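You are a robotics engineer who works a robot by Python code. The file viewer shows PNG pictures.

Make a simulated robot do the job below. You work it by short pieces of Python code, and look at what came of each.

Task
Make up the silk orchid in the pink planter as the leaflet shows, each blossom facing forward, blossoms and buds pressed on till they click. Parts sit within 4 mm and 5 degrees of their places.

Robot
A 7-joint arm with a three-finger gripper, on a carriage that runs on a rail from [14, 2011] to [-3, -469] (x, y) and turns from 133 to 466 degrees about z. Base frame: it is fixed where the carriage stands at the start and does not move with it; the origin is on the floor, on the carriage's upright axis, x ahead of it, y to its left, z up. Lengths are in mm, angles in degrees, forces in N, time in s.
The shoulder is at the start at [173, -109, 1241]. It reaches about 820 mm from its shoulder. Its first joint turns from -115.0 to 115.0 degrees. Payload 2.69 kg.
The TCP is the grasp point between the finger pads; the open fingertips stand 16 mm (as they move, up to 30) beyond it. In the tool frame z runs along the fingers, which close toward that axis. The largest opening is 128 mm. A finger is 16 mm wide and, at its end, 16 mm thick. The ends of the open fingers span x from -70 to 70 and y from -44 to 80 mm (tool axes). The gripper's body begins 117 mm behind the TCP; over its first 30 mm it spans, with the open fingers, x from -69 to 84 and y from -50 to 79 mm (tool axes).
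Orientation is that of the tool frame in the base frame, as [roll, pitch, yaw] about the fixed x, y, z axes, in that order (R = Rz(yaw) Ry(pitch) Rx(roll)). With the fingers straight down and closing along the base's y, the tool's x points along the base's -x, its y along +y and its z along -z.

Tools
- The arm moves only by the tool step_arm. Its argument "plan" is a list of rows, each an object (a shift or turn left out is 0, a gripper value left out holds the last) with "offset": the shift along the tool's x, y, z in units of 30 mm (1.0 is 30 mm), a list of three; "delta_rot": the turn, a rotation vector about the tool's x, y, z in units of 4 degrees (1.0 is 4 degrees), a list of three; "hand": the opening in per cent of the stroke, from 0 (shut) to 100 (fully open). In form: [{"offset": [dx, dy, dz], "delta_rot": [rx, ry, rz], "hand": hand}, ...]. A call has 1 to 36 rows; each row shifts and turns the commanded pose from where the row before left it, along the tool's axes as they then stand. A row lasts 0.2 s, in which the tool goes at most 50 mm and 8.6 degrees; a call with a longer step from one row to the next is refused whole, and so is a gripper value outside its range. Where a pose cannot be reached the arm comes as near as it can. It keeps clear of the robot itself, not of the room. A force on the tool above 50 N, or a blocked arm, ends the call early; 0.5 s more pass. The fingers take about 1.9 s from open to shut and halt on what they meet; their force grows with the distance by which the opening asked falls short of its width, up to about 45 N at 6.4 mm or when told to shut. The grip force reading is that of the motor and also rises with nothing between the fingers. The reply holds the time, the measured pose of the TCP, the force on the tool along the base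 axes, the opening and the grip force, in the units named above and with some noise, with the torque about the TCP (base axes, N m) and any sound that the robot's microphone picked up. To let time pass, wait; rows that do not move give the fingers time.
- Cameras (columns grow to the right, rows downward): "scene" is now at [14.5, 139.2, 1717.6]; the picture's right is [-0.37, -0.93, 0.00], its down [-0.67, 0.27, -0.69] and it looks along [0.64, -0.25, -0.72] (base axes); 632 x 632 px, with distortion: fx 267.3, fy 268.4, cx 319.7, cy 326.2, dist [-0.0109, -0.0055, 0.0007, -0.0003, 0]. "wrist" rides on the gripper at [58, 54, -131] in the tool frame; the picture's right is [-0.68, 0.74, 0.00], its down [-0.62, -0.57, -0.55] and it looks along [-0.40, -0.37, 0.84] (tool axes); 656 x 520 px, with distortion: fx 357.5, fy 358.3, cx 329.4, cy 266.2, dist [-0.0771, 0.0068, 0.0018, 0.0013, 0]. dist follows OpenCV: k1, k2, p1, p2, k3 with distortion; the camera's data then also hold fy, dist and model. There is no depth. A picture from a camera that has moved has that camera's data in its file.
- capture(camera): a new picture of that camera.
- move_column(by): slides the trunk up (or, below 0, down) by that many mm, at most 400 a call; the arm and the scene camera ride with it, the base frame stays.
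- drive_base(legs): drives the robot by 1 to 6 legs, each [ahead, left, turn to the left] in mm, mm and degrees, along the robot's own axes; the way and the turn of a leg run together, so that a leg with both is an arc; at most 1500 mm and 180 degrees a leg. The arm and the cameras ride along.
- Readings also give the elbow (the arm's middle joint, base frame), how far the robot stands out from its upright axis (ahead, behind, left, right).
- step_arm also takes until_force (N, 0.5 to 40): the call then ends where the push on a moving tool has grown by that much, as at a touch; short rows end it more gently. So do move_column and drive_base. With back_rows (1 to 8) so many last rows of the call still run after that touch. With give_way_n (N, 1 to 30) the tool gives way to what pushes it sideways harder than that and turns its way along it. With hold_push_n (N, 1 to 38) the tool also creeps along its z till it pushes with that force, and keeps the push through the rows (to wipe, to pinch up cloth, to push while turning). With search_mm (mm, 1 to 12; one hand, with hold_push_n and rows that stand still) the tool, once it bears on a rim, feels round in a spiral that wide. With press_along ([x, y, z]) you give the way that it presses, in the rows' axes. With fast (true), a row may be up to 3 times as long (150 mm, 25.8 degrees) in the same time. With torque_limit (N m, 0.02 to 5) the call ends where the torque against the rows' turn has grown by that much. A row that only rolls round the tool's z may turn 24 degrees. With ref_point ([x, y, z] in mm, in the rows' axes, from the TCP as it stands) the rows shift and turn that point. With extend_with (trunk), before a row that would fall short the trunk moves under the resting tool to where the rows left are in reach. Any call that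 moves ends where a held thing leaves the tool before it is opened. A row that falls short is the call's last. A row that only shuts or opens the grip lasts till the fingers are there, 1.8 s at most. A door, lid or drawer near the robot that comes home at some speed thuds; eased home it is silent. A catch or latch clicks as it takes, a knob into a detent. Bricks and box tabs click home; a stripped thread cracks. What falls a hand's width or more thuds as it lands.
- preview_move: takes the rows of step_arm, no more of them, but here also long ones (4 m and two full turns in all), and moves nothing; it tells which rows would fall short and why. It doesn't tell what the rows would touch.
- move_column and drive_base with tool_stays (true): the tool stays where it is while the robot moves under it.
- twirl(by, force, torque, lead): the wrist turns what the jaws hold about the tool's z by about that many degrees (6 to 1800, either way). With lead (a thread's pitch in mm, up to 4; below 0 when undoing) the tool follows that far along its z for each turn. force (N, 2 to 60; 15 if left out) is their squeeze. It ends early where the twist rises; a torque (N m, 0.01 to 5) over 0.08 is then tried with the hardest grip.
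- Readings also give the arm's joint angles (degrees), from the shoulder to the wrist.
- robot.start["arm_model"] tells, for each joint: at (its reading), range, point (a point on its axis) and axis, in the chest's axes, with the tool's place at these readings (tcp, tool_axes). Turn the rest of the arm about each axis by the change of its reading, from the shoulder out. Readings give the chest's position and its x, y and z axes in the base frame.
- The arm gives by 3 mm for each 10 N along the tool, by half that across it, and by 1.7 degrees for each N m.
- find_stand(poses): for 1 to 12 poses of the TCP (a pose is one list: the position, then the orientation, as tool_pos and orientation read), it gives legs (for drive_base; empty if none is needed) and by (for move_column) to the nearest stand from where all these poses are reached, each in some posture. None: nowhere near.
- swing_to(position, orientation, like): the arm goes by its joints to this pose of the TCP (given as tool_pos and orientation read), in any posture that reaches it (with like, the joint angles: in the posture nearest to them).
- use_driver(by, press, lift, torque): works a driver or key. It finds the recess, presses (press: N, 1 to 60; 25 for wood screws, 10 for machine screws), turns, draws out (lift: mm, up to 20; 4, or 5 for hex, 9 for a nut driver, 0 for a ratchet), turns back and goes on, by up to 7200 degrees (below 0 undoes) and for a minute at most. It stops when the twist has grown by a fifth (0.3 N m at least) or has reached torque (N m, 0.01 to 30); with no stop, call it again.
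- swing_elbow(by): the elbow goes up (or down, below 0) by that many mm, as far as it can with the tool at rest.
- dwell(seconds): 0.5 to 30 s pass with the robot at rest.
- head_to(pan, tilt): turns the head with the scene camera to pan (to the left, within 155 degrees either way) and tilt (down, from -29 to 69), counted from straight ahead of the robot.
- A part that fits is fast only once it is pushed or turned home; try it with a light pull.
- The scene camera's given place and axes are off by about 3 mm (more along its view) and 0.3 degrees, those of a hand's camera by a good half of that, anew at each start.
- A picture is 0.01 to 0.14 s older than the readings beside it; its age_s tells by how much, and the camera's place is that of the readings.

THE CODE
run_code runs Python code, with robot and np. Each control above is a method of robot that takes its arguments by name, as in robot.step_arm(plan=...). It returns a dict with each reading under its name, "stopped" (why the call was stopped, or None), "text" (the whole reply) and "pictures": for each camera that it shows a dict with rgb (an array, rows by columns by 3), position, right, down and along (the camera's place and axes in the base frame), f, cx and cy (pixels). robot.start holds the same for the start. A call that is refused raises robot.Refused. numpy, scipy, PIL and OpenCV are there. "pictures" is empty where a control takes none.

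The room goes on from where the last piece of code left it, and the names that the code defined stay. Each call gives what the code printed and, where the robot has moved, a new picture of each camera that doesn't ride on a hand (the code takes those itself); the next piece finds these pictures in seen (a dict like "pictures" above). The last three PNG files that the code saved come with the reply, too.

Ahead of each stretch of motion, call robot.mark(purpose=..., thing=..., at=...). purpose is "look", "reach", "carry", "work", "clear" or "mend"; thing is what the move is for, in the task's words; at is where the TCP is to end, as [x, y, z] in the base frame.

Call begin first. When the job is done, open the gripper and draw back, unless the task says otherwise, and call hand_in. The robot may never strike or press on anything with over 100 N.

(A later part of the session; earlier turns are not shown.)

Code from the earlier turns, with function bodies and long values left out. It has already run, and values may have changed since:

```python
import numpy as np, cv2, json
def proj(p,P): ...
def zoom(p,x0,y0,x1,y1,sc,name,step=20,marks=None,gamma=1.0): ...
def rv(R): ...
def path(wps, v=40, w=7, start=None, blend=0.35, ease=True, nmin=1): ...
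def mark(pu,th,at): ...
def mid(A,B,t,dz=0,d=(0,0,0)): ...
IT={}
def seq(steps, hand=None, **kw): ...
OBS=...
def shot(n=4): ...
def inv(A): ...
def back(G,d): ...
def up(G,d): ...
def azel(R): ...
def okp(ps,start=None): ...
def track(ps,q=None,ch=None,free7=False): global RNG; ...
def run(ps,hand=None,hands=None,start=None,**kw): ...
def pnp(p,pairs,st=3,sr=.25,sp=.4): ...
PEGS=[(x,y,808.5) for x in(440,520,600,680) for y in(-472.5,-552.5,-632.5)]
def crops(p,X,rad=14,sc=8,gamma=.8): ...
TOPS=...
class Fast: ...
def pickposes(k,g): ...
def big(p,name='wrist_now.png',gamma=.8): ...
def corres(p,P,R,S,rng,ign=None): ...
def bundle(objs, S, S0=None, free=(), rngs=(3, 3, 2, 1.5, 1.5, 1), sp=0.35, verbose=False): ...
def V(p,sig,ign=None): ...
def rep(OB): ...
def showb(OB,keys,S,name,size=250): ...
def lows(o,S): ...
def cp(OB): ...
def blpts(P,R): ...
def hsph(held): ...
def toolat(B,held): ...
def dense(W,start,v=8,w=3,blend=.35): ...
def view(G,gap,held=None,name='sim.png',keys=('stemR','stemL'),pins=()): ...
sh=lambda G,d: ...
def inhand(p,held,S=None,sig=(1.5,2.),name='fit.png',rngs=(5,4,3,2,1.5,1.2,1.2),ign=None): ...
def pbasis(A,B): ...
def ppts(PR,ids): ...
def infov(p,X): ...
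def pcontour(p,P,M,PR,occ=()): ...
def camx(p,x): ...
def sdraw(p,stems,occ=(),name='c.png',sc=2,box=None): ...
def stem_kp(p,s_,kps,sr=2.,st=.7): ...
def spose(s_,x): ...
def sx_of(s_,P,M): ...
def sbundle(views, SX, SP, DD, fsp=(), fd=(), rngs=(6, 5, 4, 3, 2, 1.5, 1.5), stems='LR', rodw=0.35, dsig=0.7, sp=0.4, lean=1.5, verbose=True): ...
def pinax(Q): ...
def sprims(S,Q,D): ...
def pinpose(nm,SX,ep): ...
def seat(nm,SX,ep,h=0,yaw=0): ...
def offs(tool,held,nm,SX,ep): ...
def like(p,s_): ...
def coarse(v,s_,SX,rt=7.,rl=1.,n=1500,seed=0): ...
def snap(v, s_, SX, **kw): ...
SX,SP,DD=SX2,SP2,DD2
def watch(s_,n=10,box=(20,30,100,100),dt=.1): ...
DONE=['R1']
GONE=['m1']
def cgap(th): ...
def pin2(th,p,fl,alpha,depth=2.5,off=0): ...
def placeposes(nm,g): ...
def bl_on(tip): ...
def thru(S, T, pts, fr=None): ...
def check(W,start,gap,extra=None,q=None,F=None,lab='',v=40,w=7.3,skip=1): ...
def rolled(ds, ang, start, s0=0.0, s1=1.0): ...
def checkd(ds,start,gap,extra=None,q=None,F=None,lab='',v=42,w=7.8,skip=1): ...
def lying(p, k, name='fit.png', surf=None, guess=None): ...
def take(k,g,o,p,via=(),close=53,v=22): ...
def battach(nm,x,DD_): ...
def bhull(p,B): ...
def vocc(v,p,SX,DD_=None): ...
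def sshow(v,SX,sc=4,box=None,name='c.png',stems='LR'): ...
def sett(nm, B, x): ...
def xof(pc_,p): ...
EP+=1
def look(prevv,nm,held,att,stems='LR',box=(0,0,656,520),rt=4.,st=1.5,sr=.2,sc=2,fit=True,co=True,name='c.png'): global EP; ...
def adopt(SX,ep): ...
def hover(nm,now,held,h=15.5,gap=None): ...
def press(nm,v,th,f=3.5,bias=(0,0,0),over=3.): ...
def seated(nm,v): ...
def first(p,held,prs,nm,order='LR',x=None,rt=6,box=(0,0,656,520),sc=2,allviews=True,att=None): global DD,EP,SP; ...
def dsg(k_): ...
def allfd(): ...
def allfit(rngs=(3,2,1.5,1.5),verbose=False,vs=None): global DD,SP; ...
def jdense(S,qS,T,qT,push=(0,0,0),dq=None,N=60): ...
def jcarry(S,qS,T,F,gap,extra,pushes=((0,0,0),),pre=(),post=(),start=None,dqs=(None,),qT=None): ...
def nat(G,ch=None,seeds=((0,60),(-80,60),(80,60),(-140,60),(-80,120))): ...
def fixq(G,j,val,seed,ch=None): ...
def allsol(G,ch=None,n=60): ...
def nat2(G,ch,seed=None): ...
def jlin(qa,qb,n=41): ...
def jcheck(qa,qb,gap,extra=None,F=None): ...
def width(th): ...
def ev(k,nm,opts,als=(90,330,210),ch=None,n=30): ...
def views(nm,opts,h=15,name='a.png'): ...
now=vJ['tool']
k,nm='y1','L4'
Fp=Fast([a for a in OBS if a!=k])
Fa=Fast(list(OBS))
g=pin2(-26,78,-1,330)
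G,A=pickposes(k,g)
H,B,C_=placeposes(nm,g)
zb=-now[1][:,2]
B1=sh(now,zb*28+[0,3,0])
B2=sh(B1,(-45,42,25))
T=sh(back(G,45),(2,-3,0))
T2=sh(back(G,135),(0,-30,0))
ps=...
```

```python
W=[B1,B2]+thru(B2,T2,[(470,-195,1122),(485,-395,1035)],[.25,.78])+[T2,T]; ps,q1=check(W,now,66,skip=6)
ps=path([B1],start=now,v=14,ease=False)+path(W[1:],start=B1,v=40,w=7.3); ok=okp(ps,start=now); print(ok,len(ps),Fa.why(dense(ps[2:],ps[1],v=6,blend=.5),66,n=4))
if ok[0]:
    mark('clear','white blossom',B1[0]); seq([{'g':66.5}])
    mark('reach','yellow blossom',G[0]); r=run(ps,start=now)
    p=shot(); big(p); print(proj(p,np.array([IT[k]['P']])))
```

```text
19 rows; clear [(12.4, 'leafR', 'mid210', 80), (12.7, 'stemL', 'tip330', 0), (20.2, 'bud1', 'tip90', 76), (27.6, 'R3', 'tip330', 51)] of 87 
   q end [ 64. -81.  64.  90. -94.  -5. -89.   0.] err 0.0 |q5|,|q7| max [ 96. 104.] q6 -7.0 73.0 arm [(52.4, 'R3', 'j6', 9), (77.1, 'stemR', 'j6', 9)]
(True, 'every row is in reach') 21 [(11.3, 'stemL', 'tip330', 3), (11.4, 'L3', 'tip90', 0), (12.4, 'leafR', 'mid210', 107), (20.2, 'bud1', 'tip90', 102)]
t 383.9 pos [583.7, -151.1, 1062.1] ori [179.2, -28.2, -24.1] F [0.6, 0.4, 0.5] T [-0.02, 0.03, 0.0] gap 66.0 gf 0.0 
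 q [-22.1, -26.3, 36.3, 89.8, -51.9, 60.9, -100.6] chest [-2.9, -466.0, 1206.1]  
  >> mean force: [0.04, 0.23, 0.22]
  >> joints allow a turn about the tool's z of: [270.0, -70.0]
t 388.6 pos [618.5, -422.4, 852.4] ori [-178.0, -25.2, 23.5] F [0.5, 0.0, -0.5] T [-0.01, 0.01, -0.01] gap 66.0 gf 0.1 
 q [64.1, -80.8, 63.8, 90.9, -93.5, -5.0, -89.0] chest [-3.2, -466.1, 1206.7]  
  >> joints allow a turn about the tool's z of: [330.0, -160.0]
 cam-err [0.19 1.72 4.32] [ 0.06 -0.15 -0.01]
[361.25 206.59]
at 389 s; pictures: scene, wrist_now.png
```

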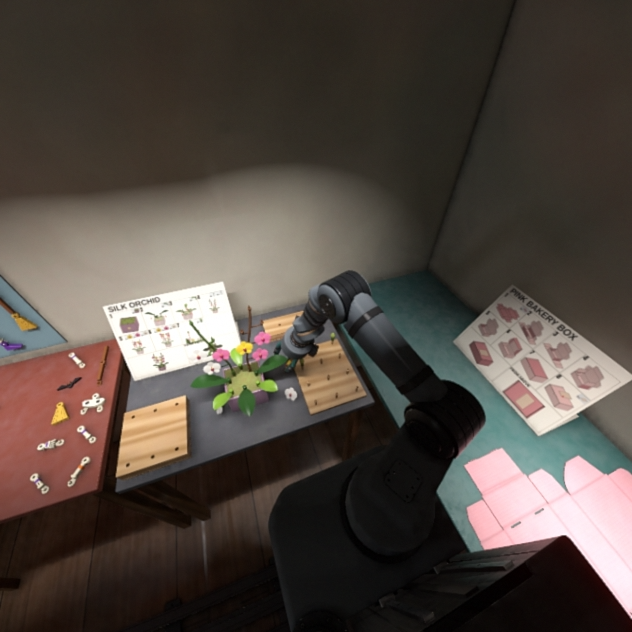

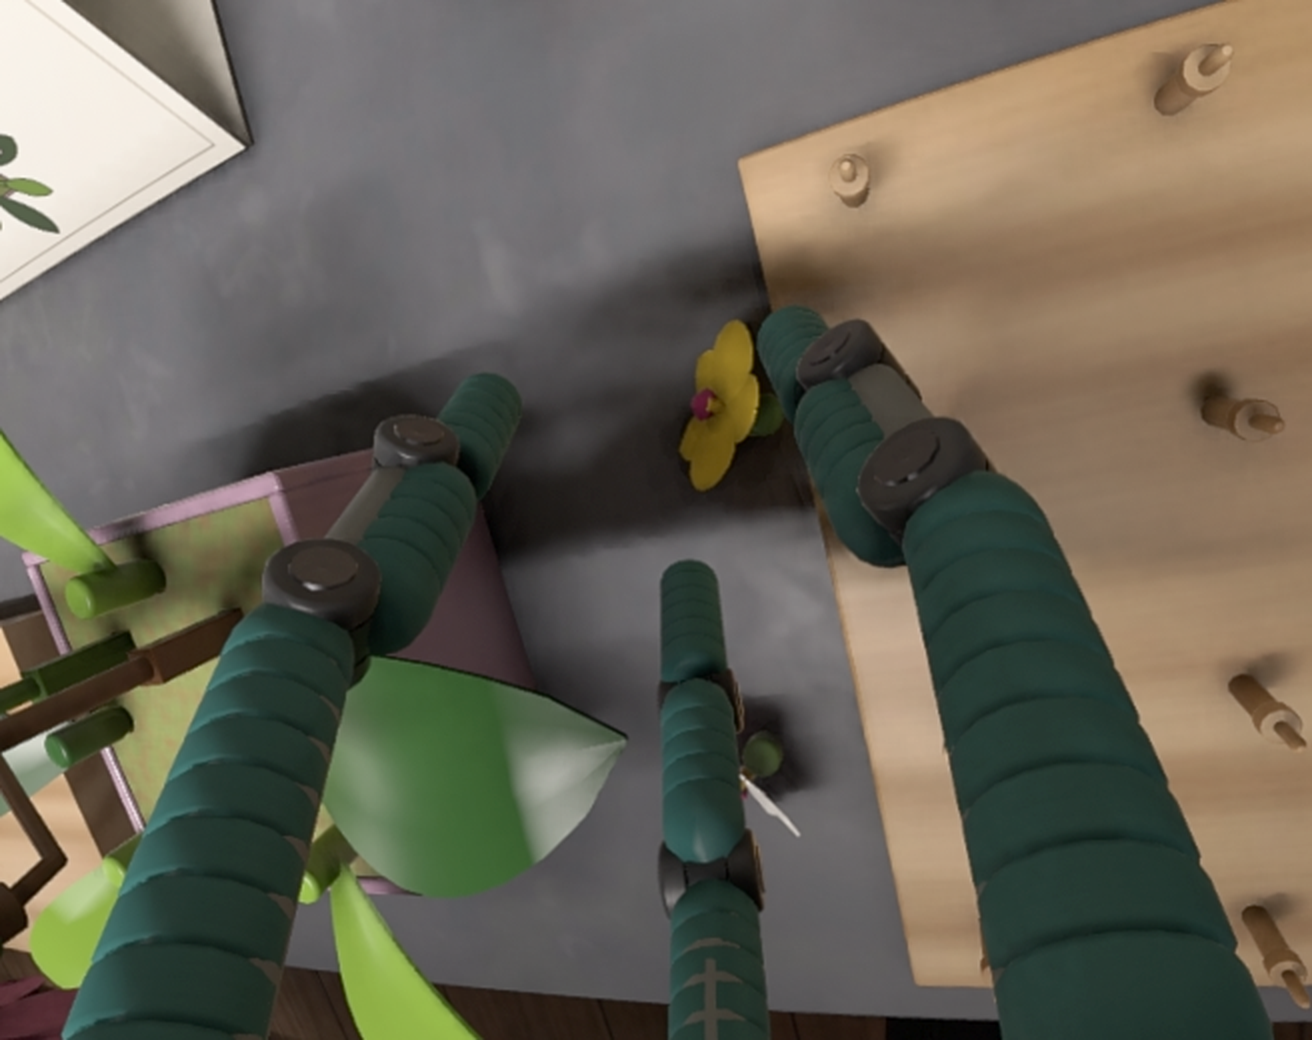

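```python
o=lying(p,k,guess=np.array([0,2.,3]))
print(PEGS if not isinstance(PEGS,dict) else {a:np.round(b,1).tolist() for a,b in PEGS.items()})
crops(p,[(423.5,83),(613,25.5),(640,212.5),(650,371)],rad=12,sc=10).save('a.png')
```

```text
y1 seen P [ 633.08 -423.37  783.38] az 58.5 el 34.5 roll 11.2 | map P [ 630.82 -423.14  782.15] az 59.1 el 34.2 roll 10.9 | offset [-2.3  0.2 -1.2] rms 0.12 153 17 sd [0.06 0.18 0.69]
[(440, -472.5, 808.5), (440, -552.5, 808.5), (440, -632.5, 808.5), (520, -472.5, 808.5), (520, -552.5, 808.5), (520, -632.5, 808.5), (600, -472.5, 808.5), (600, -552.5, 808.5), (600, -632.5, 808.5), (680, -472.5, 808.5), (680, -552.5, 808.5), (680, -632.5, 808.5)]
[[423.5, 83.0], [613.0, 25.5], [640.0, 212.5], [650.0, 371.0]]
at 389 s; pictures: fit.png, a.png
```

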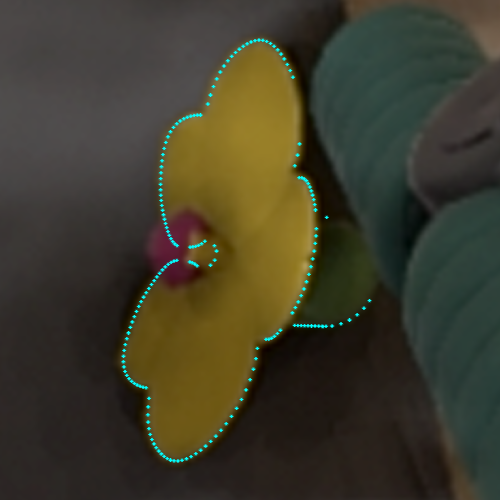

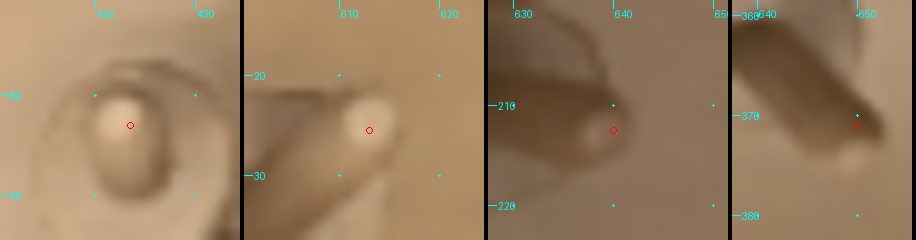

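```python
pp_=pnp(p,[((680,-472.5,808.5),(422.2,82.2)),((680,-552.5,808.5),(613,24.3)),((600,-552.5,808.5),(639,212.8)),((520,-552.5,808.5),(649.7,373.7))],st=4,sr=.3)
print((pp_['tool'][0]-p['tool'][0]).round(1)); print(proj(pp_,IT[k]['P'][None]),proj(p,o['P'][None]))
o2=lying(pp_,k,name=None)
```

```text
pnp [-0.75  0.41 -1.02 -0.01  0.22  0.48] res px [ 0.   0.   0.  -0.  -0.2 -0.1  0.2  0.1] sd [0.75 0.91 0.45]
[-1.8  0.2 -1. ]
[360.57 203.37] [360.21 203.04]
y1 seen P [ 631.06 -422.98  782.17] az 58.8 el 34.4 roll 11.3 | map P [ 630.82 -423.14  782.15] az 59.1 el 34.2 roll 10.9 | offset [-0.2 -0.2 -0. ] rms 0.12 154 18 sd [0.07 0.18 0.68]
at 389 s; pictures: none, as the robot has not moved
```

```python
o['P']=o['P']+[-.4,.5,.5]
held,p=take(k,g,o,p,close=54)
if held is not None: print(held[0].round(1),inv(g)[0].round(1),rv(held[1]@inv(g)[1].T).round(1))
```

```text
way in [(3.7, 'pegboard', 'tip90', 12), (3.7, 'table', 'tip210', 12)] blossom [(2.8, 'y1', 'tip210', 13)]
t 390.9 pos [637.2, -414.8, 807.6] ori [-178.0, -25.4, 23.4] F [0.6, -0.3, -0.3] T [-0.02, 0.01, -0.01] gap 66.0 gf 0.0 
 q [61.7, -78.8, 73.0, 81.5, -92.8, -4.8, -89.4] chest [-2.9, -465.8, 1206.7]  
  >> joints allow a turn about the tool's z of: [330.0, -160.0]
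 cam-err [ 2.75 -1.39  1.27] [-0.29 -0.47  0.36]
t 392.2 pos [636.8, -415.0, 807.8] ori [-177.9, -25.2, 23.0] F [-0.1, -0.8, -1.1] T [0.0, -0.03, 0.01] gap 60.3 gf 27.5 
 q [61.2, -78.2, 72.8, 81.9, -92.7, -4.9, -89.2] chest [-2.9, -465.8, 1206.7]  
  >> mean force: [-0.07, 0.04, 0.11]
  >> joints allow a turn about the tool's z of: [330.0, -160.0]
in hand: shift [ 0.63 -0.37 -0.04] turn(blossom axes) [-0.64 -1.29 -0.16] rms 0.12 112 1 sd [0.11 0.18 0.55 0.19 0.21 0.33]
[-16.7   9.6  19.8] [-17.4  10.   19.8] [ 0.1 -0.1  1.4]
at 392 s; pictures: scene, fit.png, wrist_now.png
```

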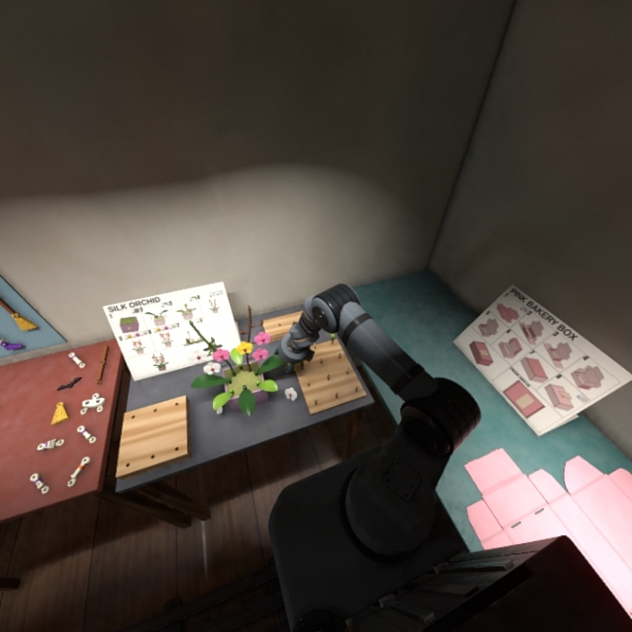

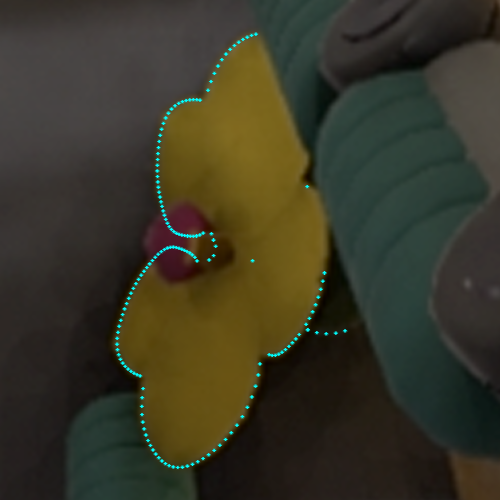

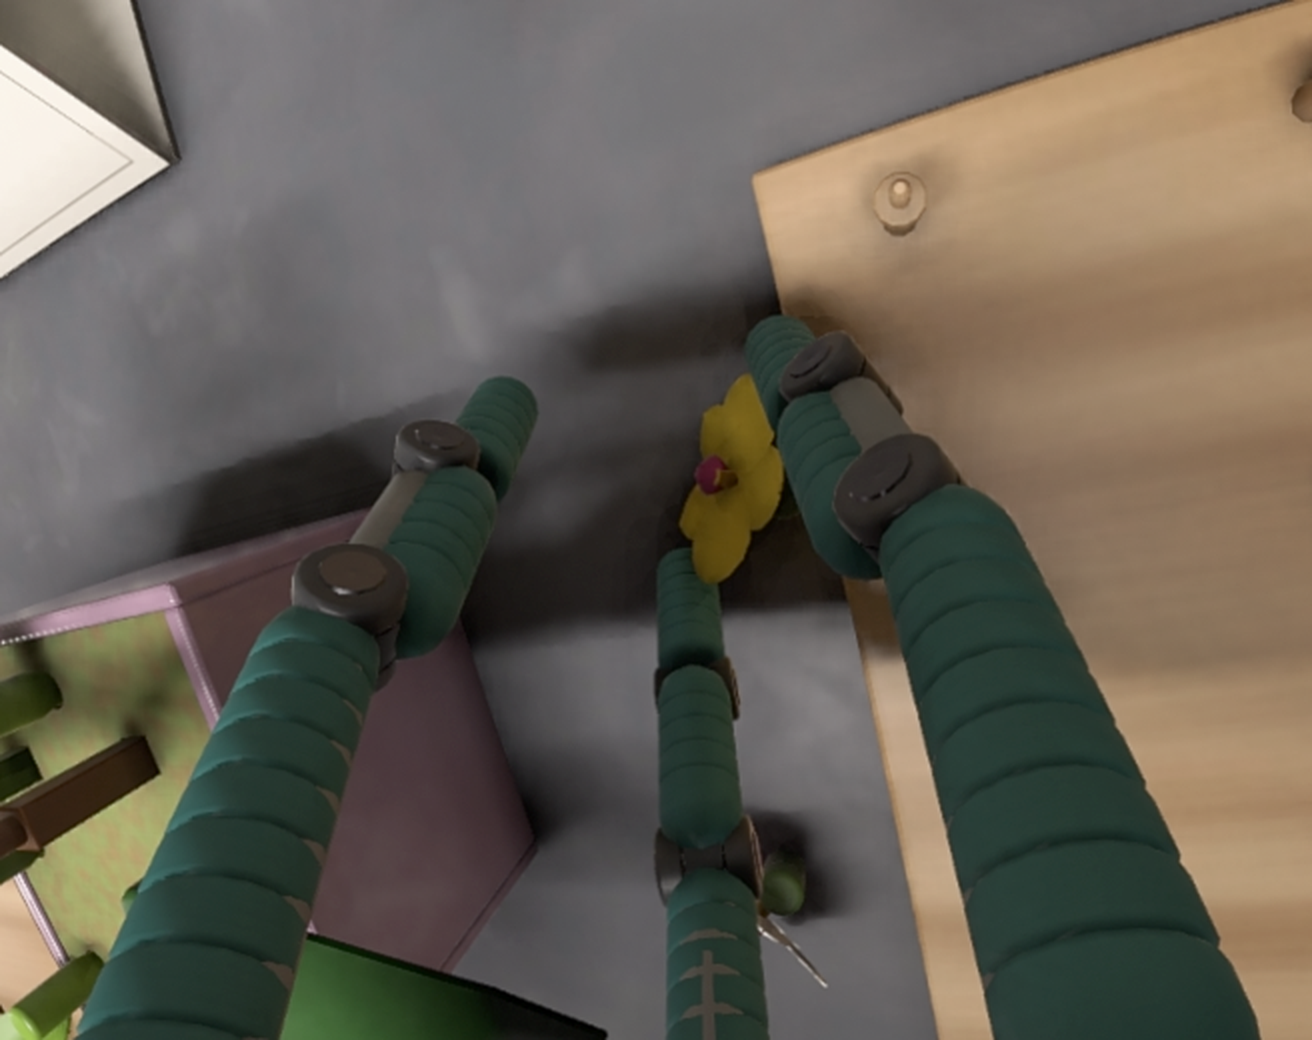

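```python
OBS.pop(k); GONE.append(k); now=(p['tool'][0]+[-1.8,.2,-1.],p['tool'][1])
H=toolat(seat(nm,SX,EP),held); Fa=Fast(list(OBS)); ex=hsph(held); print(H[0].round(1),azel(H[1]))
print([Fa.why([up(H,h_)],60,n=2) for h_ in (0,8,16)])
for d in [(-22,0,23),(-22,-12,23),(-25,-5,25),(-15,-20,23)]:
    P_=sh(H,d); print(d,Fa.why([P_],60,extra=ex,n=2),Fa.why(dense([up(H,16)],P_,v=3),60,n=2))
P_=sh(H,(-22,-10,24)); U1=sh(now,(-8,-8,42)); T2=sh(back(now,135),(3,-35,0))
for pts,fr in [([(520,-430,1030),(490,-300,1125)],[.25,.75]),([(510,-420,1040),(485,-300,1130)],[.3,.8])]:
    W2=[U1,T2]+thru(T2,P_,pts,fr)+[P_]; ps,q1=check(W2,now,60,extra=ex,skip=4); print(okp(ps,start=now))
print(track(ps).round()[::2,:7])
```

```text
[ 557.3 -216.5 1106.9] (np.float64(-93.0), np.float64(65.2))
[[(13.6, 'stemL', 'k1_90', 0), (316.9, 'table', 'tip210', 0)], [(13.1, 'stemL', 'k1_90', 0), (324.9, 'table', 'tip210', 0)], [(14.9, 'stemL', 'k1_90', 0), (329.3, 'table', 'tip210', 0)]]
(-22, 0, 23) [(20.7, 'stemL', 'held', 0), (325.4, 'table', 'tip210', 0)] [(14.9, 'stemL', 'k1_90', 8), (322.3, 'table', 'tip210', 3)]
(-22, -12, 23) [(23.0, 'stemL', 'held', 0), (325.4, 'table', 'tip210', 0)] [(14.9, 'stemL', 'k1_90', 9), (320.3, 'table', 'tip210', 6)]
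(-25, -5, 25) [(24.6, 'stemL', 'held', 0), (327.4, 'table', 'tip210', 0)] [(14.9, 'stemL', 'k1_90', 10), (321.5, 'table', 'tip210', 6)]
(-15, -20, 23) [(23.0, 'stemL', 'held', 0), (325.4, 'table', 'tip210', 0)] [(14.9, 'stemL', 'k1_90', 9), (320.3, 'table', 'tip210', 6)]
 21 rows; clear [(2.8, 'bud1', 'held', 6), (4.5, 'leafR', 'mid210', 1), (23.0, 'stemL', 'held', 62), (24.1, 'R3', 'tip90', 38)] of 67 
   q end [  33.  -63.   28.   85. -137.  -65. -109.    0.] err 0.0 |q5|,|q7| max [138. 109.] q6 -65.0 -5.0 arm [(42.8, 'R3', 'j6', 0), (64.1, 'stemR', 'j6', 0)]
(True, 'every row is in reach')
 21 rows; clear [(2.8, 'bud1', 'held', 6), (4.5, 'leafR', 'mid210', 1), (23.0, 'stemL', 'held', 64), (101.7, 'table', 'held', 10)] of 69 
   q end [  34.  -63.   28.   84. -137.  -65. -108.    0.] err 0.0 |q5|,|q7| max [138. 108.] q6 -65.0 -5.0 arm [(42.8, 'R3', 'j6', 0), (64.1, 'stemR', 'j6', 0)]
(True, 'every row is in reach')
[[  62.  -79.   69.   86.  -93.   -5.  -89.]
 [  66.  -79.   55.   99.  -95.   -7.  -89.]
 [  67.  -79.   43.  110.  -99.   -9.  -91.]
 [  67.  -80.   33.  118. -106.  -13.  -94.]
 [  63.  -78.   24.  123. -116.  -18.  -94.]
 [  59.  -77.   19.  123. -125.  -24.  -93.]
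 [  55.  -76.   17.  119. -131.  -31.  -94.]
 [  52.  -75.   16.  114. -134.  -39.  -97.]
 [  48.  -74.   16.  108. -137.  -48. -100.]
 [  40.  -69.   22.   95. -138.  -57. -105.]
 [  34.  -63.   28.   84. -137.  -65. -108.]]
at 392 s; pictures: scene
```

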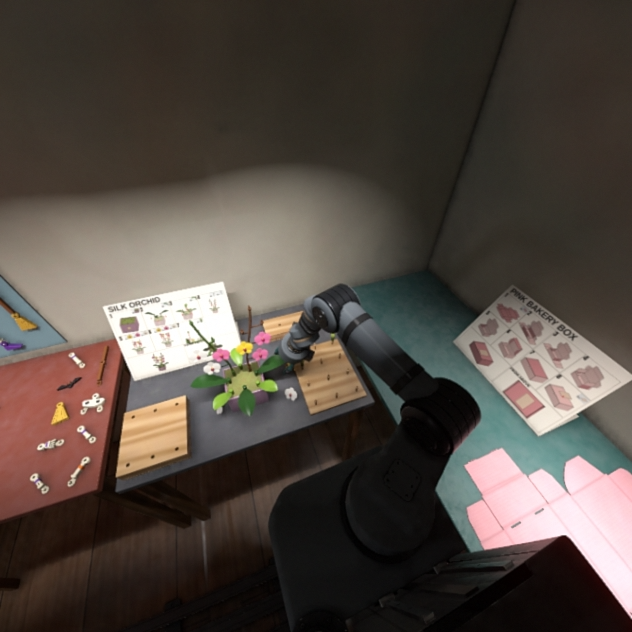

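```python
res=[]
for a in [(x_,y_,45) for x_ in(-8,0,6,12) for y_ in(-8,-14,-20)]:
  for b in [(x_,y_,115) for x_ in(-25,-10,5) for y_ in(-25,-35,-45)]:
    c=Fa(dense([sh(now,a),sh(now,b)],now,v=8)[1:],60,extra=ex).min(); res.append((round(c,1),a,b))
print(sorted(res)[::-1][:8]); print(Fa.why([now],60,n=4))
```

```text
[(np.float64(6.2), (-8, -14, 45), (-25, -45, 115)), (np.float64(5.6), (-8, -14, 45), (-10, -45, 115)), (np.float64(5.4), (-8, -14, 45), (-25, -35, 115)), (np.float64(5.1), (0, -20, 45), (-25, -45, 115)), (np.float64(5.1), (-8, -14, 45), (5, -45, 115)), (np.float64(5.0), (0, -20, 45), (-25, -35, 115)), (np.float64(5.0), (-8, -20, 45), (5, -45, 115)), (np.float64(5.0), (-8, -20, 45), (-10, -45, 115))]
[(4.0, 'pegboard', 'tip90', 0), (4.4, 'table', 'tip210', 0), (10.9, 'leafR', 'prox330', 0), (18.4, 'bud1', 'k2_90', 0)]
at 392 s; pictures: none, as the robot has not moved
```

```python
for d_ in (10,20,30,45,60,80,100,120,140):
    X_=back(now,d_); print(d_,(X_[0]-now[0]).round(),Fa.why([X_],60,extra=ex,n=3))
res=[]
for a in [(x_,y_,40) for x_ in(-18,-14,-10,-6) for y_ in(-5,-9,-13,-17)]:
  for b in [(x_,y_,85) for x_ in(-40,-30,-20,-10) for y_ in(-15,-22,-30,-38)]:
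    ds=dense([sh(now,a),sh(now,b),sh(now,np.array(b)+[-25,-25,60])],now,v=6); c=Fa(ds[3:],60,extra=ex).min(); res.append((round(c,1),a,b))
print(sorted(res)[::-1][:8])
```

```text
10 [-4. -2.  9.] [(6.1, 'pegboard', 'held', 0), (9.9, 'table', 'held', 0), (11.2, 'leafR', 'prox330', 0)]
20 [-8. -4. 18.] [(11.3, 'pegboard', 'held', 0), (11.4, 'leafR', 'prox330', 0), (18.9, 'table', 'held', 0)]
30 [-11.  -6.  27.] [(8.9, 'leafR', 'k2_330', 0), (18.9, 'pegboard', 'held', 0), (19.0, 'bud1', 'k1_90', 0)]
45 [-17.  -9.  41.] [(9.9, 'leafR', 'mid210', 0), (19.2, 'bud1', 'k1_90', 0)]
60 [-23. -12.  54.] [(9.9, 'leafR', 'mid210', 0), (13.7, 'bud1', 'held', 0)]
80 [-30. -16.  72.] [(9.5, 'leafR', 'k1_330', 0), (14.2, 'bud1', 'held', 0)]
100 [-38. -20.  90.] [(10.1, 'leafR', 'tip210', 0)]
120 [-45. -24. 108.] [(10.1, 'leafR', 'tip210', 0)]
140 [-53. -28. 127.] [(16.1, 'leafR', 'held', 0), (129.9, 'table', 'held', 0)]
[(np.float64(8.9), (-18, -13, 40), (-30, -22, 85)), (np.float64(8.8), (-14, -13, 40), (-30, -22, 85)), (np.float64(8.6), (-10, -13, 40), (-40, -22, 85)), (np.float64(8.5), (-14, -13, 40), (-40, -22, 85)), (np.float64(8.2), (-6, -17, 40), (-30, -22, 85)), (np.float64(8.1), (-14, -9, 40), (-40, -22, 85)), (np.float64(8.0), (-10, -13, 40), (-30, -22, 85)), (np.float64(8.0), (-18, -9, 40), (-30, -22, 85))]
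at 392 s; pictures: none, as the robot has not moved
```

```python
U1=sh(back(now,88),(1,-3,0)); T2=sh(back(now,155),(0,-14,0))
W2=[U1,T2]+thru(T2,P_,[(508,-420,1040),(485,-300,1130)],[.25,.8])+[P_]; ps,q1=check(W2,now,60,extra=ex,skip=4)
ps=path([U1],start=now,v=30,ease=False)+path(W2[1:],start=U1,v=40,w=7.3,ease=False); ps=ps[:-1]+[mid(ps[-2],P_,.65),P_]
ok=okp(ps,start=now); print(ok,len(ps),Fa.why(dense(ps[1:],ps[0],v=6,blend=.5),60,extra=ex,n=4))
if ok[0]:
    mark('carry','yellow blossom',H[0]); r=run(ps,start=now)
    pH=shot(); h1=inhand(pH,held); big(pH); print({a:proj(pH,np.array(TOPS[a])[None]).round(1).tolist() for a in TOPS})
```

```text
22 rows; clear [(9.9, 'leafR', 'k2_330', 0), (10.1, 'bud1', 'held', 4), (23.0, 'stemL', 'held', 64), (111.0, 'table', 'held', 11)] of 69 
   q end [  31.  -61.   27.   86. -137.  -64. -110.    0.] err 0.0 |q5|,|q7| max [137. 110.] q6 -64.0 -5.0 arm [(45.0, 'R3', 'j6', 0), (66.1, 'stemR', 'j6', 0)]
(True, 'every row is in reach') 22 [(9.4, 'leafR', 'k2_330', 0), (10.0, 'bud1', 'held', 6), (20.6, 'pegboard', 'held', 0), (23.0, 'stemL', 'held', 81)]
t 397.7 pos [538.1, -226.9, 1131.3] ori [158.5, -12.7, 147.5] F [-0.2, 0.0, 0.6] T [0.02, 0.01, 0.04] gap 60.2 gf 26.5 
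 q [28.0, -56.6, 26.4, 87.5, -137.1, -64.2, -110.6] chest [-3.1, -466.0, 1206.7]  
  >> joints allow a turn about the tool's z of: [300.0, -70.0]
 cam-err [3.55 0.82 0.53] [-0.06 -0.07 -0.03]
in hand: shift [ 0.51 -0.44 -1.13] turn(blossom axes) [ 1.43  2.89 -2.95] rms 0.12 125 6 sd [0.11 0.06 0.48 0.16 0.18 0.27]
{'B': [374.9, 261.0], 'L': [345.6, 214.0], 'FL': [307.0, 207.7], 'F': [297.6, 245.6], 'R': [328.8, 291.8], 'FR': [291.8, 283.6]}
at 398 s; pictures: scene, fit.png, wrist_now.png
```

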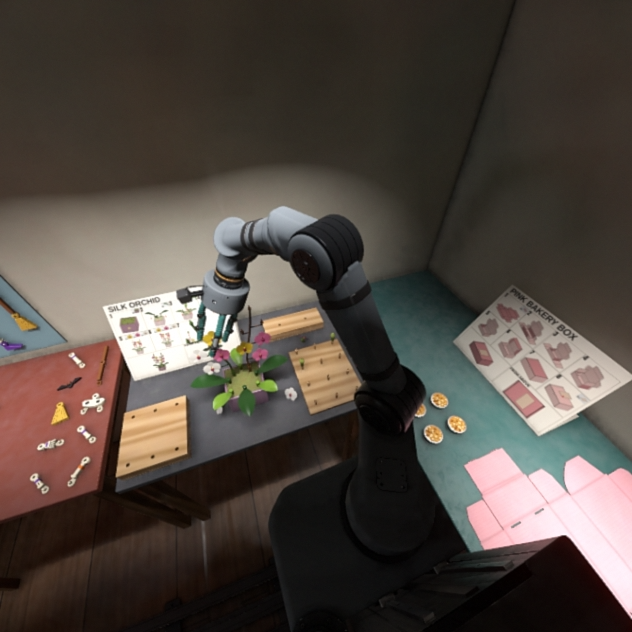

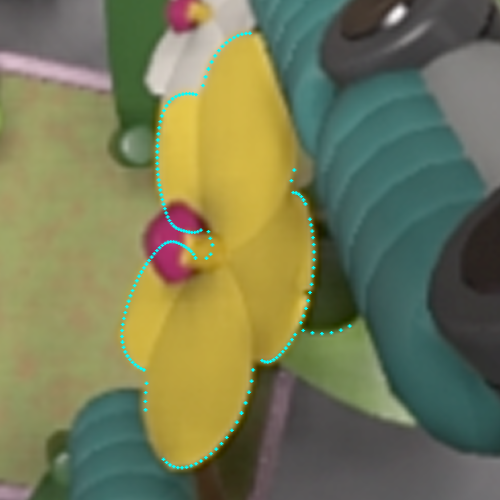

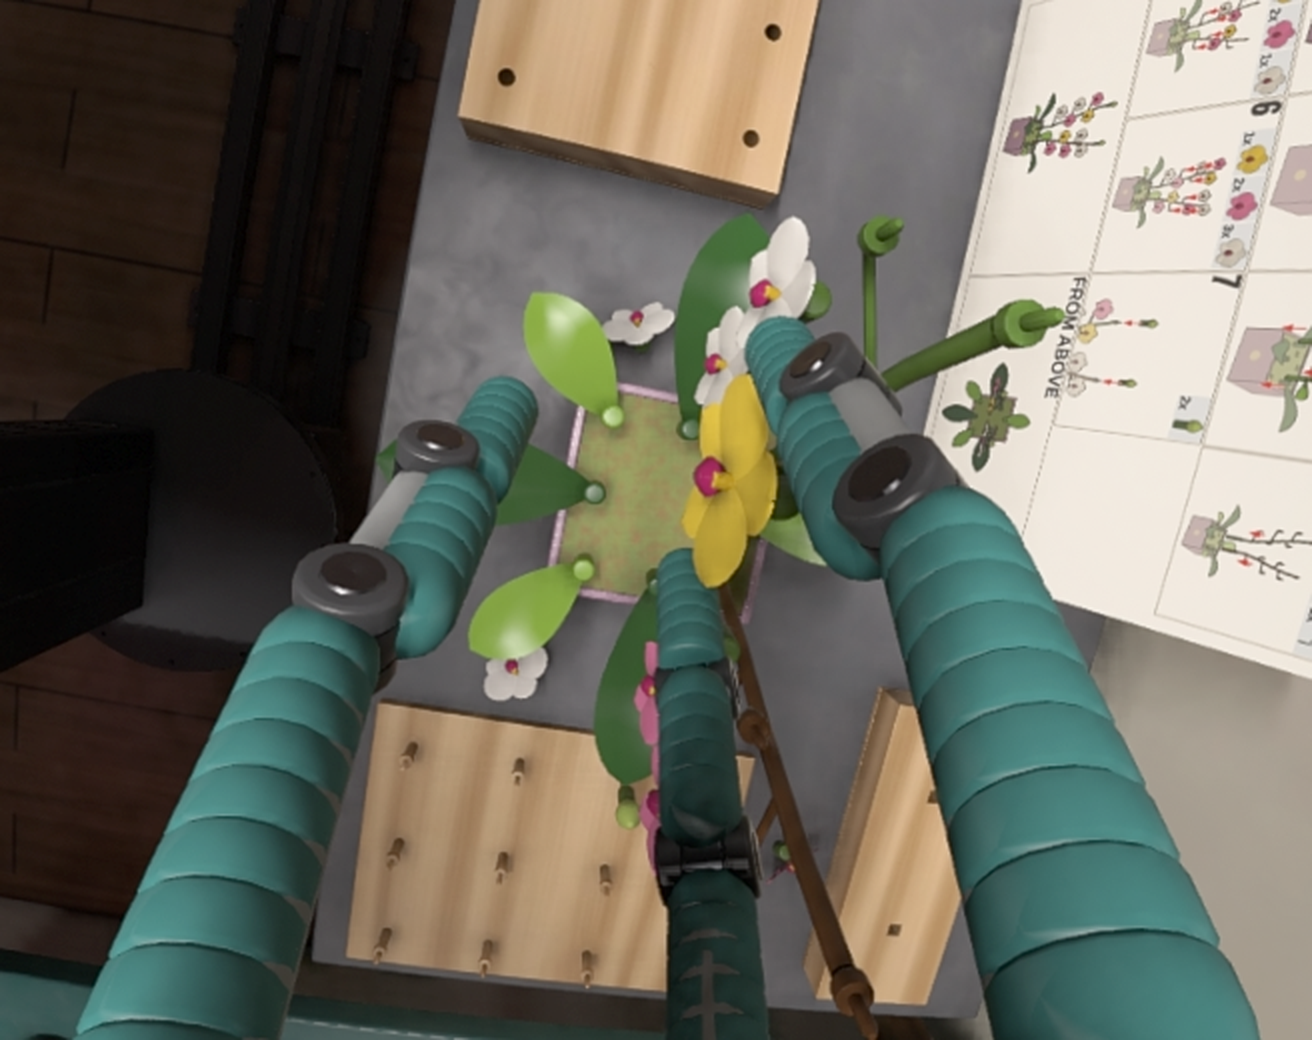

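```python
ks_=['L','FL','F','FR']
crops(pH,[(344.5,214),(306.3,207.5),(297,246),(291.3,284)],rad=10,sc=12).save('a.png')
```

```text
[[344.5, 214.0], [306.3, 207.5], [297.0, 246.0], [291.3, 284.0]]
at 398 s; pictures: a.png
```

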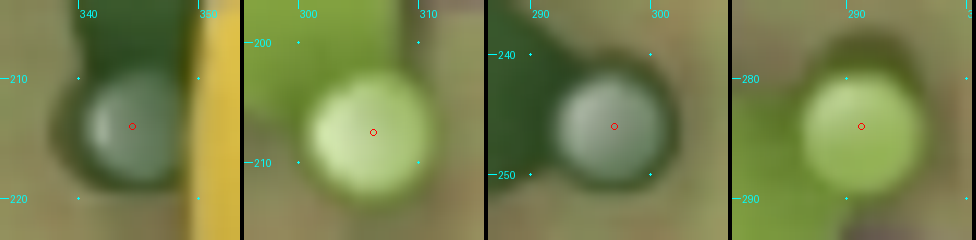

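```python
prs=[(np.array(TOPS[a]),u) for a,u in zip(ks_,[(345.4,214),(306.2,207.6),(296.7,246.2),(291.4,284.5)])]
held=inhand(pH,h1); vH=first(pH,held,prs,'L4')
pc=camx(pH,vH['x']); X_=np.r_[OBS['leafR'][::3,:3],OBS['bud1'][:,:3],np.array(PEGS)]
zoom(pc,220,270,400,450,6,'b.png',marks=[tuple(u) for u in proj(pc,X_)])
```

```text
in hand: shift [ 0.09  0.05 -0.18] turn(blossom axes) [ 0.03 -0.04 -0.01] rms 0.1 126 6 sd [0.11 0.06 0.47 0.16 0.18 0.27]
pnp [ 0.68  0.07 -3.89  0.04 -0.04 -0.22] res px [-0.1 -0.   0.1  0.2  0.2 -0.1 -0.2 -0. ] sd [2.68 2.66 2.25]
coarse L [ 2.2  0.1 -3.9  0.5 -0.1] score 0.55
coarse R [ 0.3 -2.2 -2.   0.2 -0.1] score 0.45
cam [ 2.41 -0.04 -2.67  0.07  0.23 -0.23] {'pts': [-0.1, 0.0, 0.2, 0.3, 0.4, -0.1, -0.0, -0.2], 'L': (0.28, 155), 'R': (0.17, 177), 'R1': (0.34, 62), 'R2': (0.4, 20), 'L1': (0.14, 58), 'R3': (0.28, 42), 'L3': (0.14, 127)}
stem (25, 'L') [ 0.31 -0.09 -0.08 -0.72 -0.71 -0.25]
stem (25, 'R') [ 0.04  0.09  0.08  1.14 -0.11  0.63]
mouth over collar 23.40 side [-18.3   -8.12  -0.12] turn off [ 3.4 -1.6  1.9]
all: cam [ 2.29  0.25 -2.7   0.03  0.21 -0.24] {'pts': [-0.1, 0.0, 0.2, 0.3, 0.4, -0.1, -0.0, -0.2], 'L': (0.27, 158), 'R': (0.15, 176), 'R1': (0.18, 61), 'R2': (0.44, 20), 'L1': (0.13, 58), 'R3': (0.22, 47), 'L3': (0.13, 126)} [[0.31, -0.16, -0.03, -0.77, -0.75, -0.36], [0.0, 0.19, 0.03, 1.15, -0.13, 0.8]] fo -0.27
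{'L1': [0.0, 0.2, 0.6], 'L2': [-0.1, 0.0, 0.5], 'L3': [0.5, -0.1, 0.0], 'L4': [-0.2, 0.0, 0.5], 'L5': [0.7, -0.0, -0.3], 'Lt': [0.3, -0.2, 0.5], 'R1': [0.0, 0.2, 0.6], 'R2': [-0.1, 0.1, 0.4], 'R3': [0.3, -0.2, -0.1], 'R4': [-0.1, 0.0, 0.5], 'R5': [0.6, 0.0, -0.1], 'Rt': [0.3, -0.2, 0.5], 'Rb1': [-0.3, 0.8, 0.6], 'Rr1': [-0.1, -0.6, -0.2], 'Rb2': [0.1, 0.4, 0.3], 'Rr2': [-0.1, -0.3, -0.2], 'Lb1': [-0.4, 0.6, 0.5], 'Lr1': [-0.1, -0.1, 0.2], 'Lb2': [-0.0, 0.4, 0.2], 'Lr2': [-0.0, 0.5, 0.3], 'Rb3': [-0.4, 0.7, 1.0], 'Rr3': [0.0, -0.2, 0.1], 'Lb3': [-0.5, 0.8, -0.4], 'Lr3': [-0.3, 0.1, -0.2]}
mouth over collar 23.42 side [-18.3   -8.15  -0.13] turn off [ 3.4 -1.6  1.9]
at 398 s; pictures: fit.png, c.png, b.png
```

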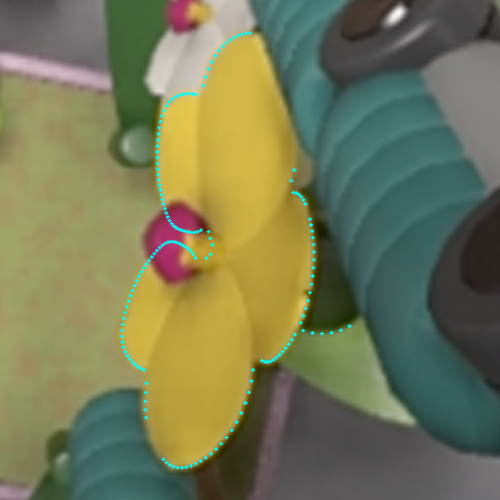

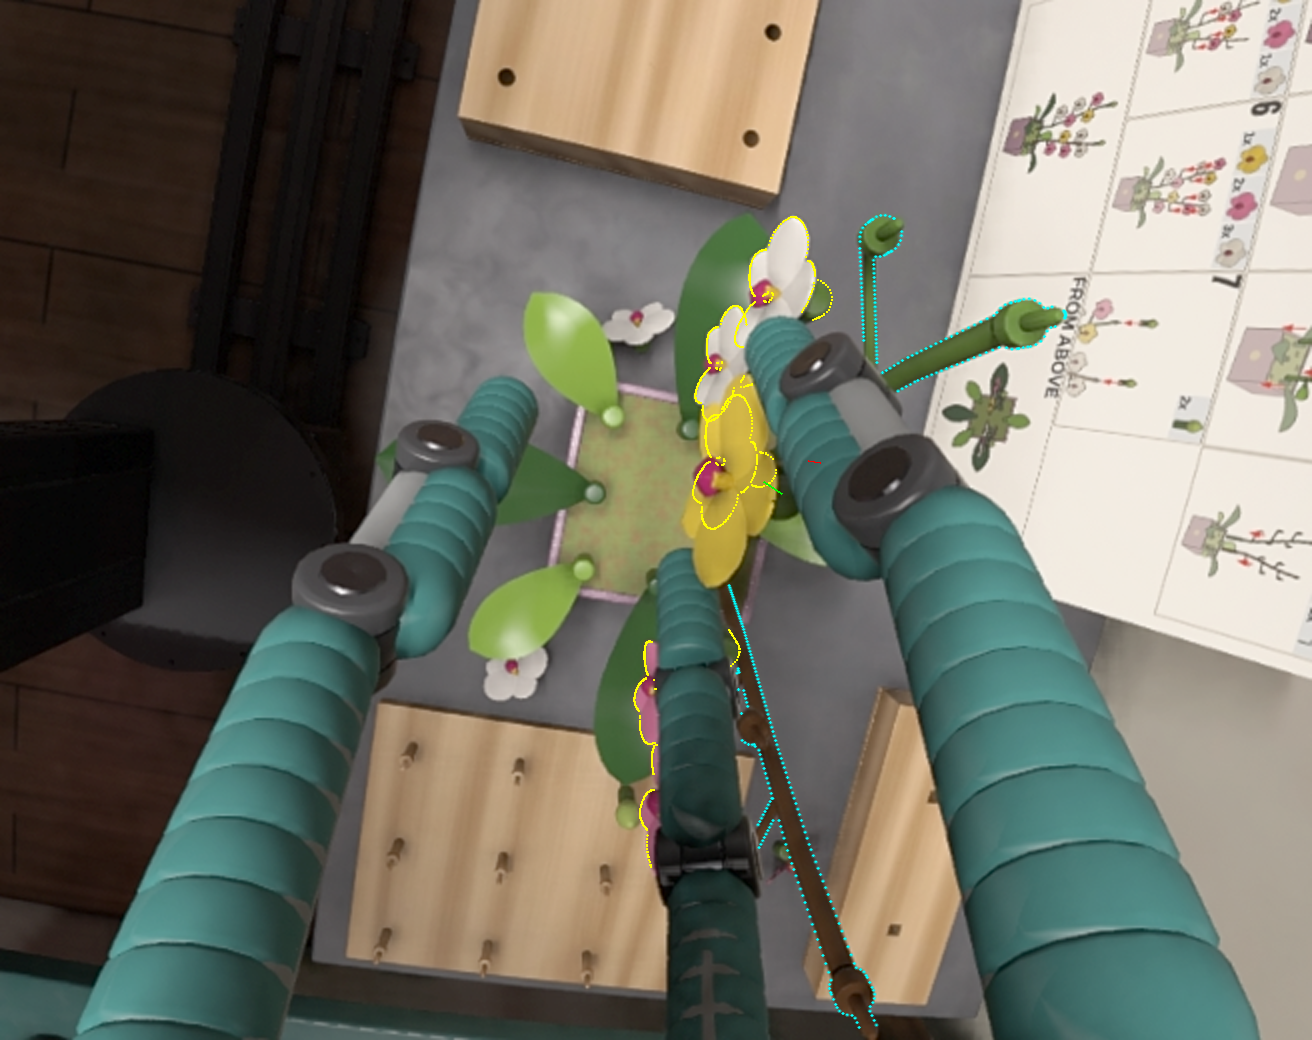

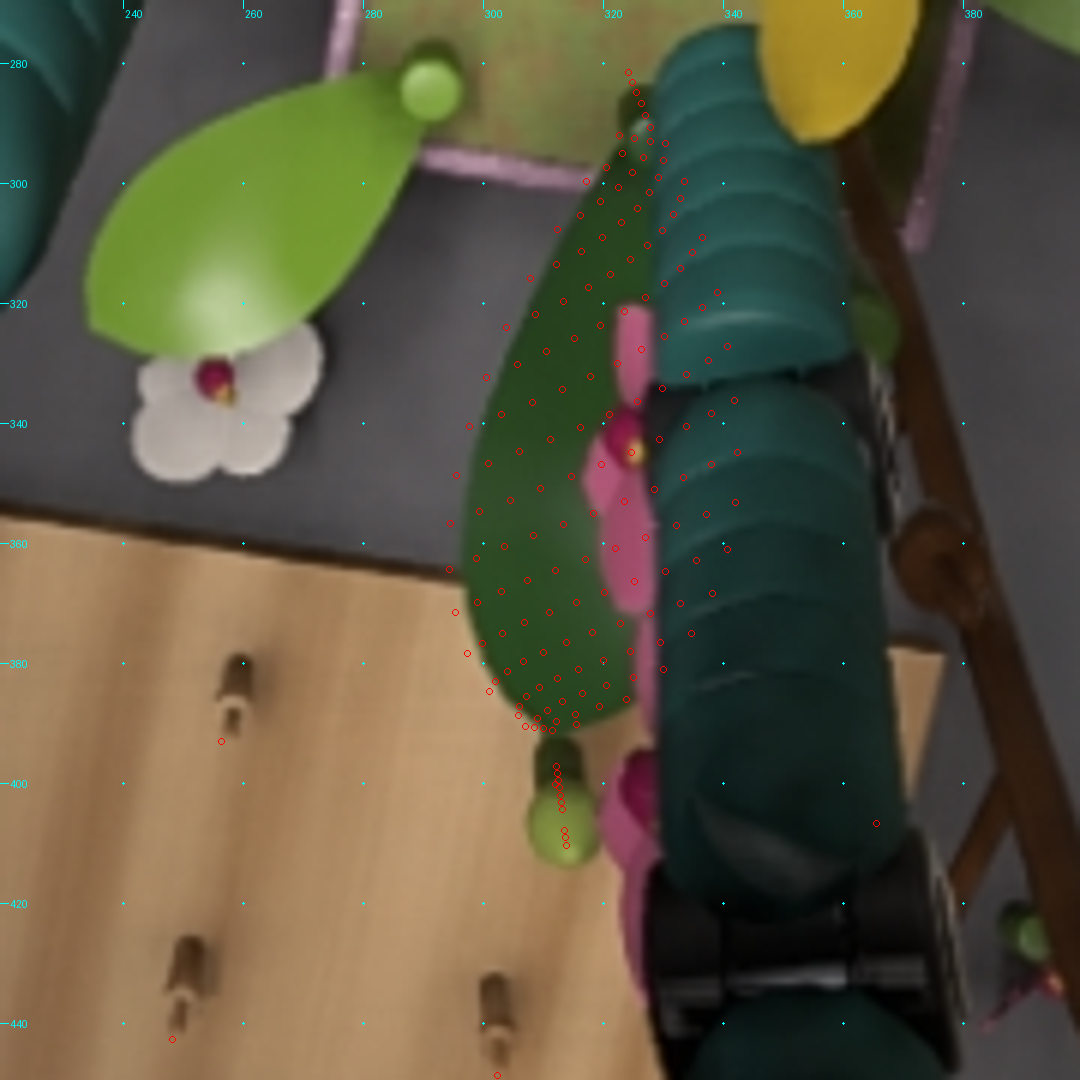

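```python
r=hover('L4',vH['tool'],held,h=17)
vI=look(vH,'L4',held,DONE,box=(250,60,600,400),sc=3)
```

```text
move [19.1 10.9 -5.1] [(4.7, 'stemL', 'held', 8), (322.8, 'table', 'tip210', 2)] down [(9.3, 'stemL', 'k1_90', 0), (317.0, 'table', 'tip330', 2)]
t 399.0 pos [557.2, -217.8, 1124.7] ori [162.4, -12.2, 144.6] F [-0.1, -0.1, -0.3] T [0.0, -0.01, 0.0] gap 60.2 gf 25.9 
 q [22.0, -50.7, 30.3, 80.4, -139.7, -70.0, -102.7] chest [-2.9, -465.7, 1206.7]  
  >> joints allow a turn about the tool's z of: [290.0, -80.0]
 cam-err [-1.58 -2.89  2.6 ] [-0.14 -0.26  0.1 ]
in hand: shift [ 0.47  0.26 -0.79] turn(blossom axes) [ 0.07 -0.11 -0.1 ] rms 0.13 132 6 sd [0.09 0.08 0.45 0.16 0.17 0.27]
coarse L [ 1.2 -0.6 -3.5  0.3  0.1] score 0.49
cam [-0.5   0.74 -0.25  0.11  0.09 -0.  ] {'L': (0.34, 119), 'R': (0.21, 39), 'R1': (0.11, 82), 'R2': (0.14, 61), 'L1': (0.23, 87), 'L2': (0.19, 81), 'R3': (0.22, 97), 'L3': (0.16, 155)}
stem (26, 'L') [-0.02  0.02 -0.07 -0.66 -0.81 -0.2 ]
stem (26, 'R') [ 0.1  -0.14  0.11  1.08 -0.35  0.31]
mouth over collar 17.44 side [-0.29 -1.16  0.01] turn off [-0.   0.  -0.3]
at 399 s; pictures: scene, c.png
```

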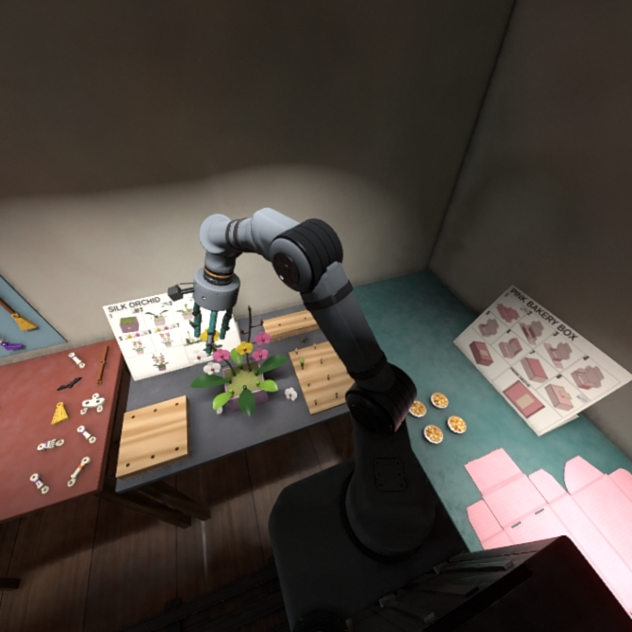

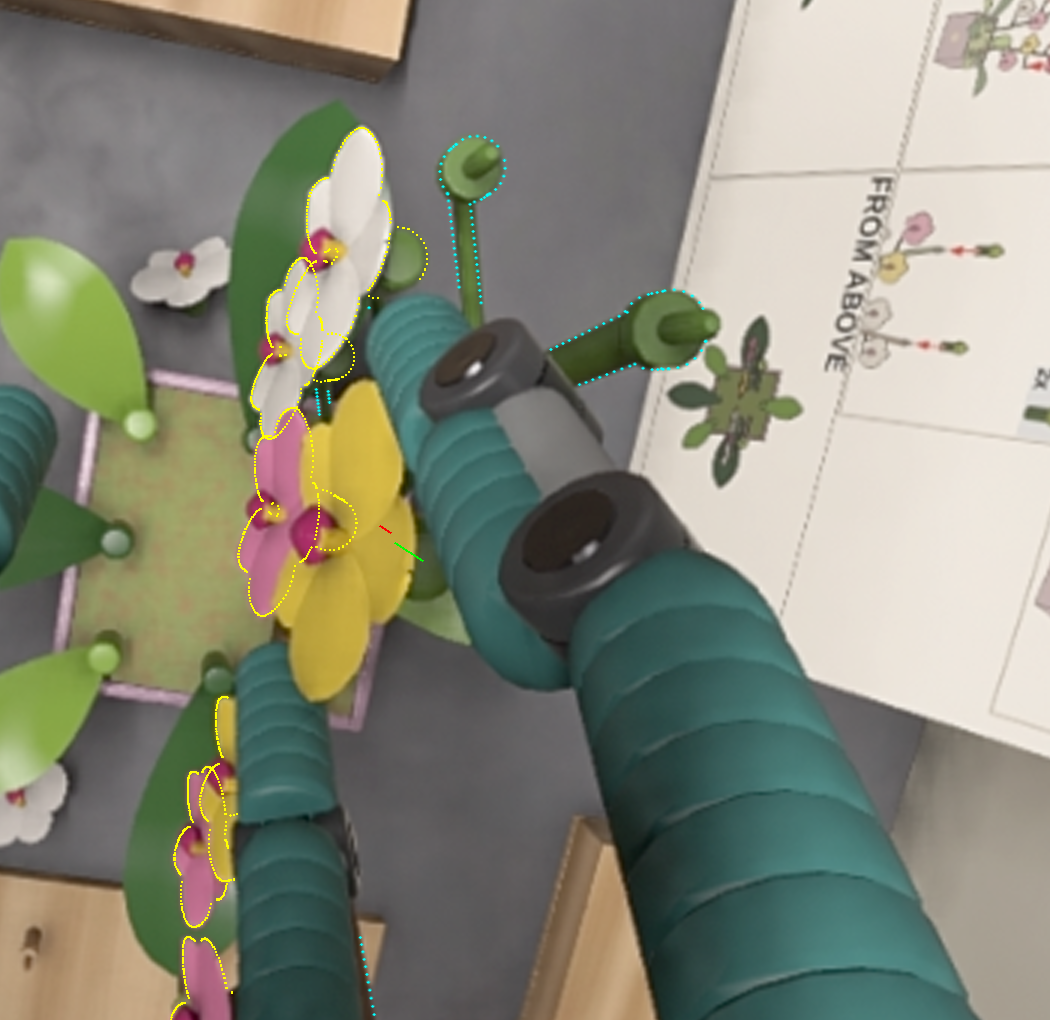

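```python
def nearer(nm,v,th,h=13.3,bias=(0,0,0),stems='LR',box=(0,0,656,520),sc=2,held_=None):
    z=pinpose(nm,SX,EP)[1]; m=v['m']; h0=m@z; side=m-z*h0-np.array(bias,float); mark('work',th,v['tool'][0]-m)
    seq([-side-z*(h0-h)*.45,-z*(h0-h)*.55]); return look(v,nm,held if held_ is None else held_,DONE,stems=stems,box=box,sc=sc)
vK=nearer('L4',vI,'yellow blossom',h=14,bias=(-.4,0,0),box=(250,60,600,400),sc=3)
```

```text
t 399.7 pos [557.8, -215.8, 1121.4] ori [162.4, -12.1, 144.7] F [0.6, 0.5, -0.7] T [0.0, -0.01, -0.02] gap 60.2 gf 26.3 
 q [22.3, -51.3, 30.5, 81.0, -139.9, -69.0, -103.2] chest [-2.9, -465.9, 1206.7]  
  >> joints allow a turn about the tool's z of: [290.0, -80.0]
in hand: shift [ 0.46  0.25 -0.76] turn(blossom axes) [ 0.05 -0.09 -0.12] rms 0.13 132 6 sd [0.09 0.08 0.44 0.16 0.16 0.26]
coarse L [ 1.1  3.  -3.8  0.4  0.5] score 0.51
cam [ 0.06 -1.22  0.5  -0.18  0.   -0.05] {'L': (0.36, 113), 'R': (0.4, 49), 'R1': (0.13, 83), 'R2': (0.14, 59), 'L1': (0.22, 81), 'L2': (0.21, 77), 'R3': (0.19, 92), 'L3': (0.14, 151)}
stem (27, 'L') [-0.17  0.1  -0.06 -0.79 -0.76 -0.18]
stem (27, 'R') [ 0.16  0.09 -0.02  1.04 -0.36  0.39]
mouth over collar 14.18 side [-1.45 -0.07 -0.02] turn off [ 0.  -0.  -0.1]
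at 400 s; pictures: scene, c.png
```

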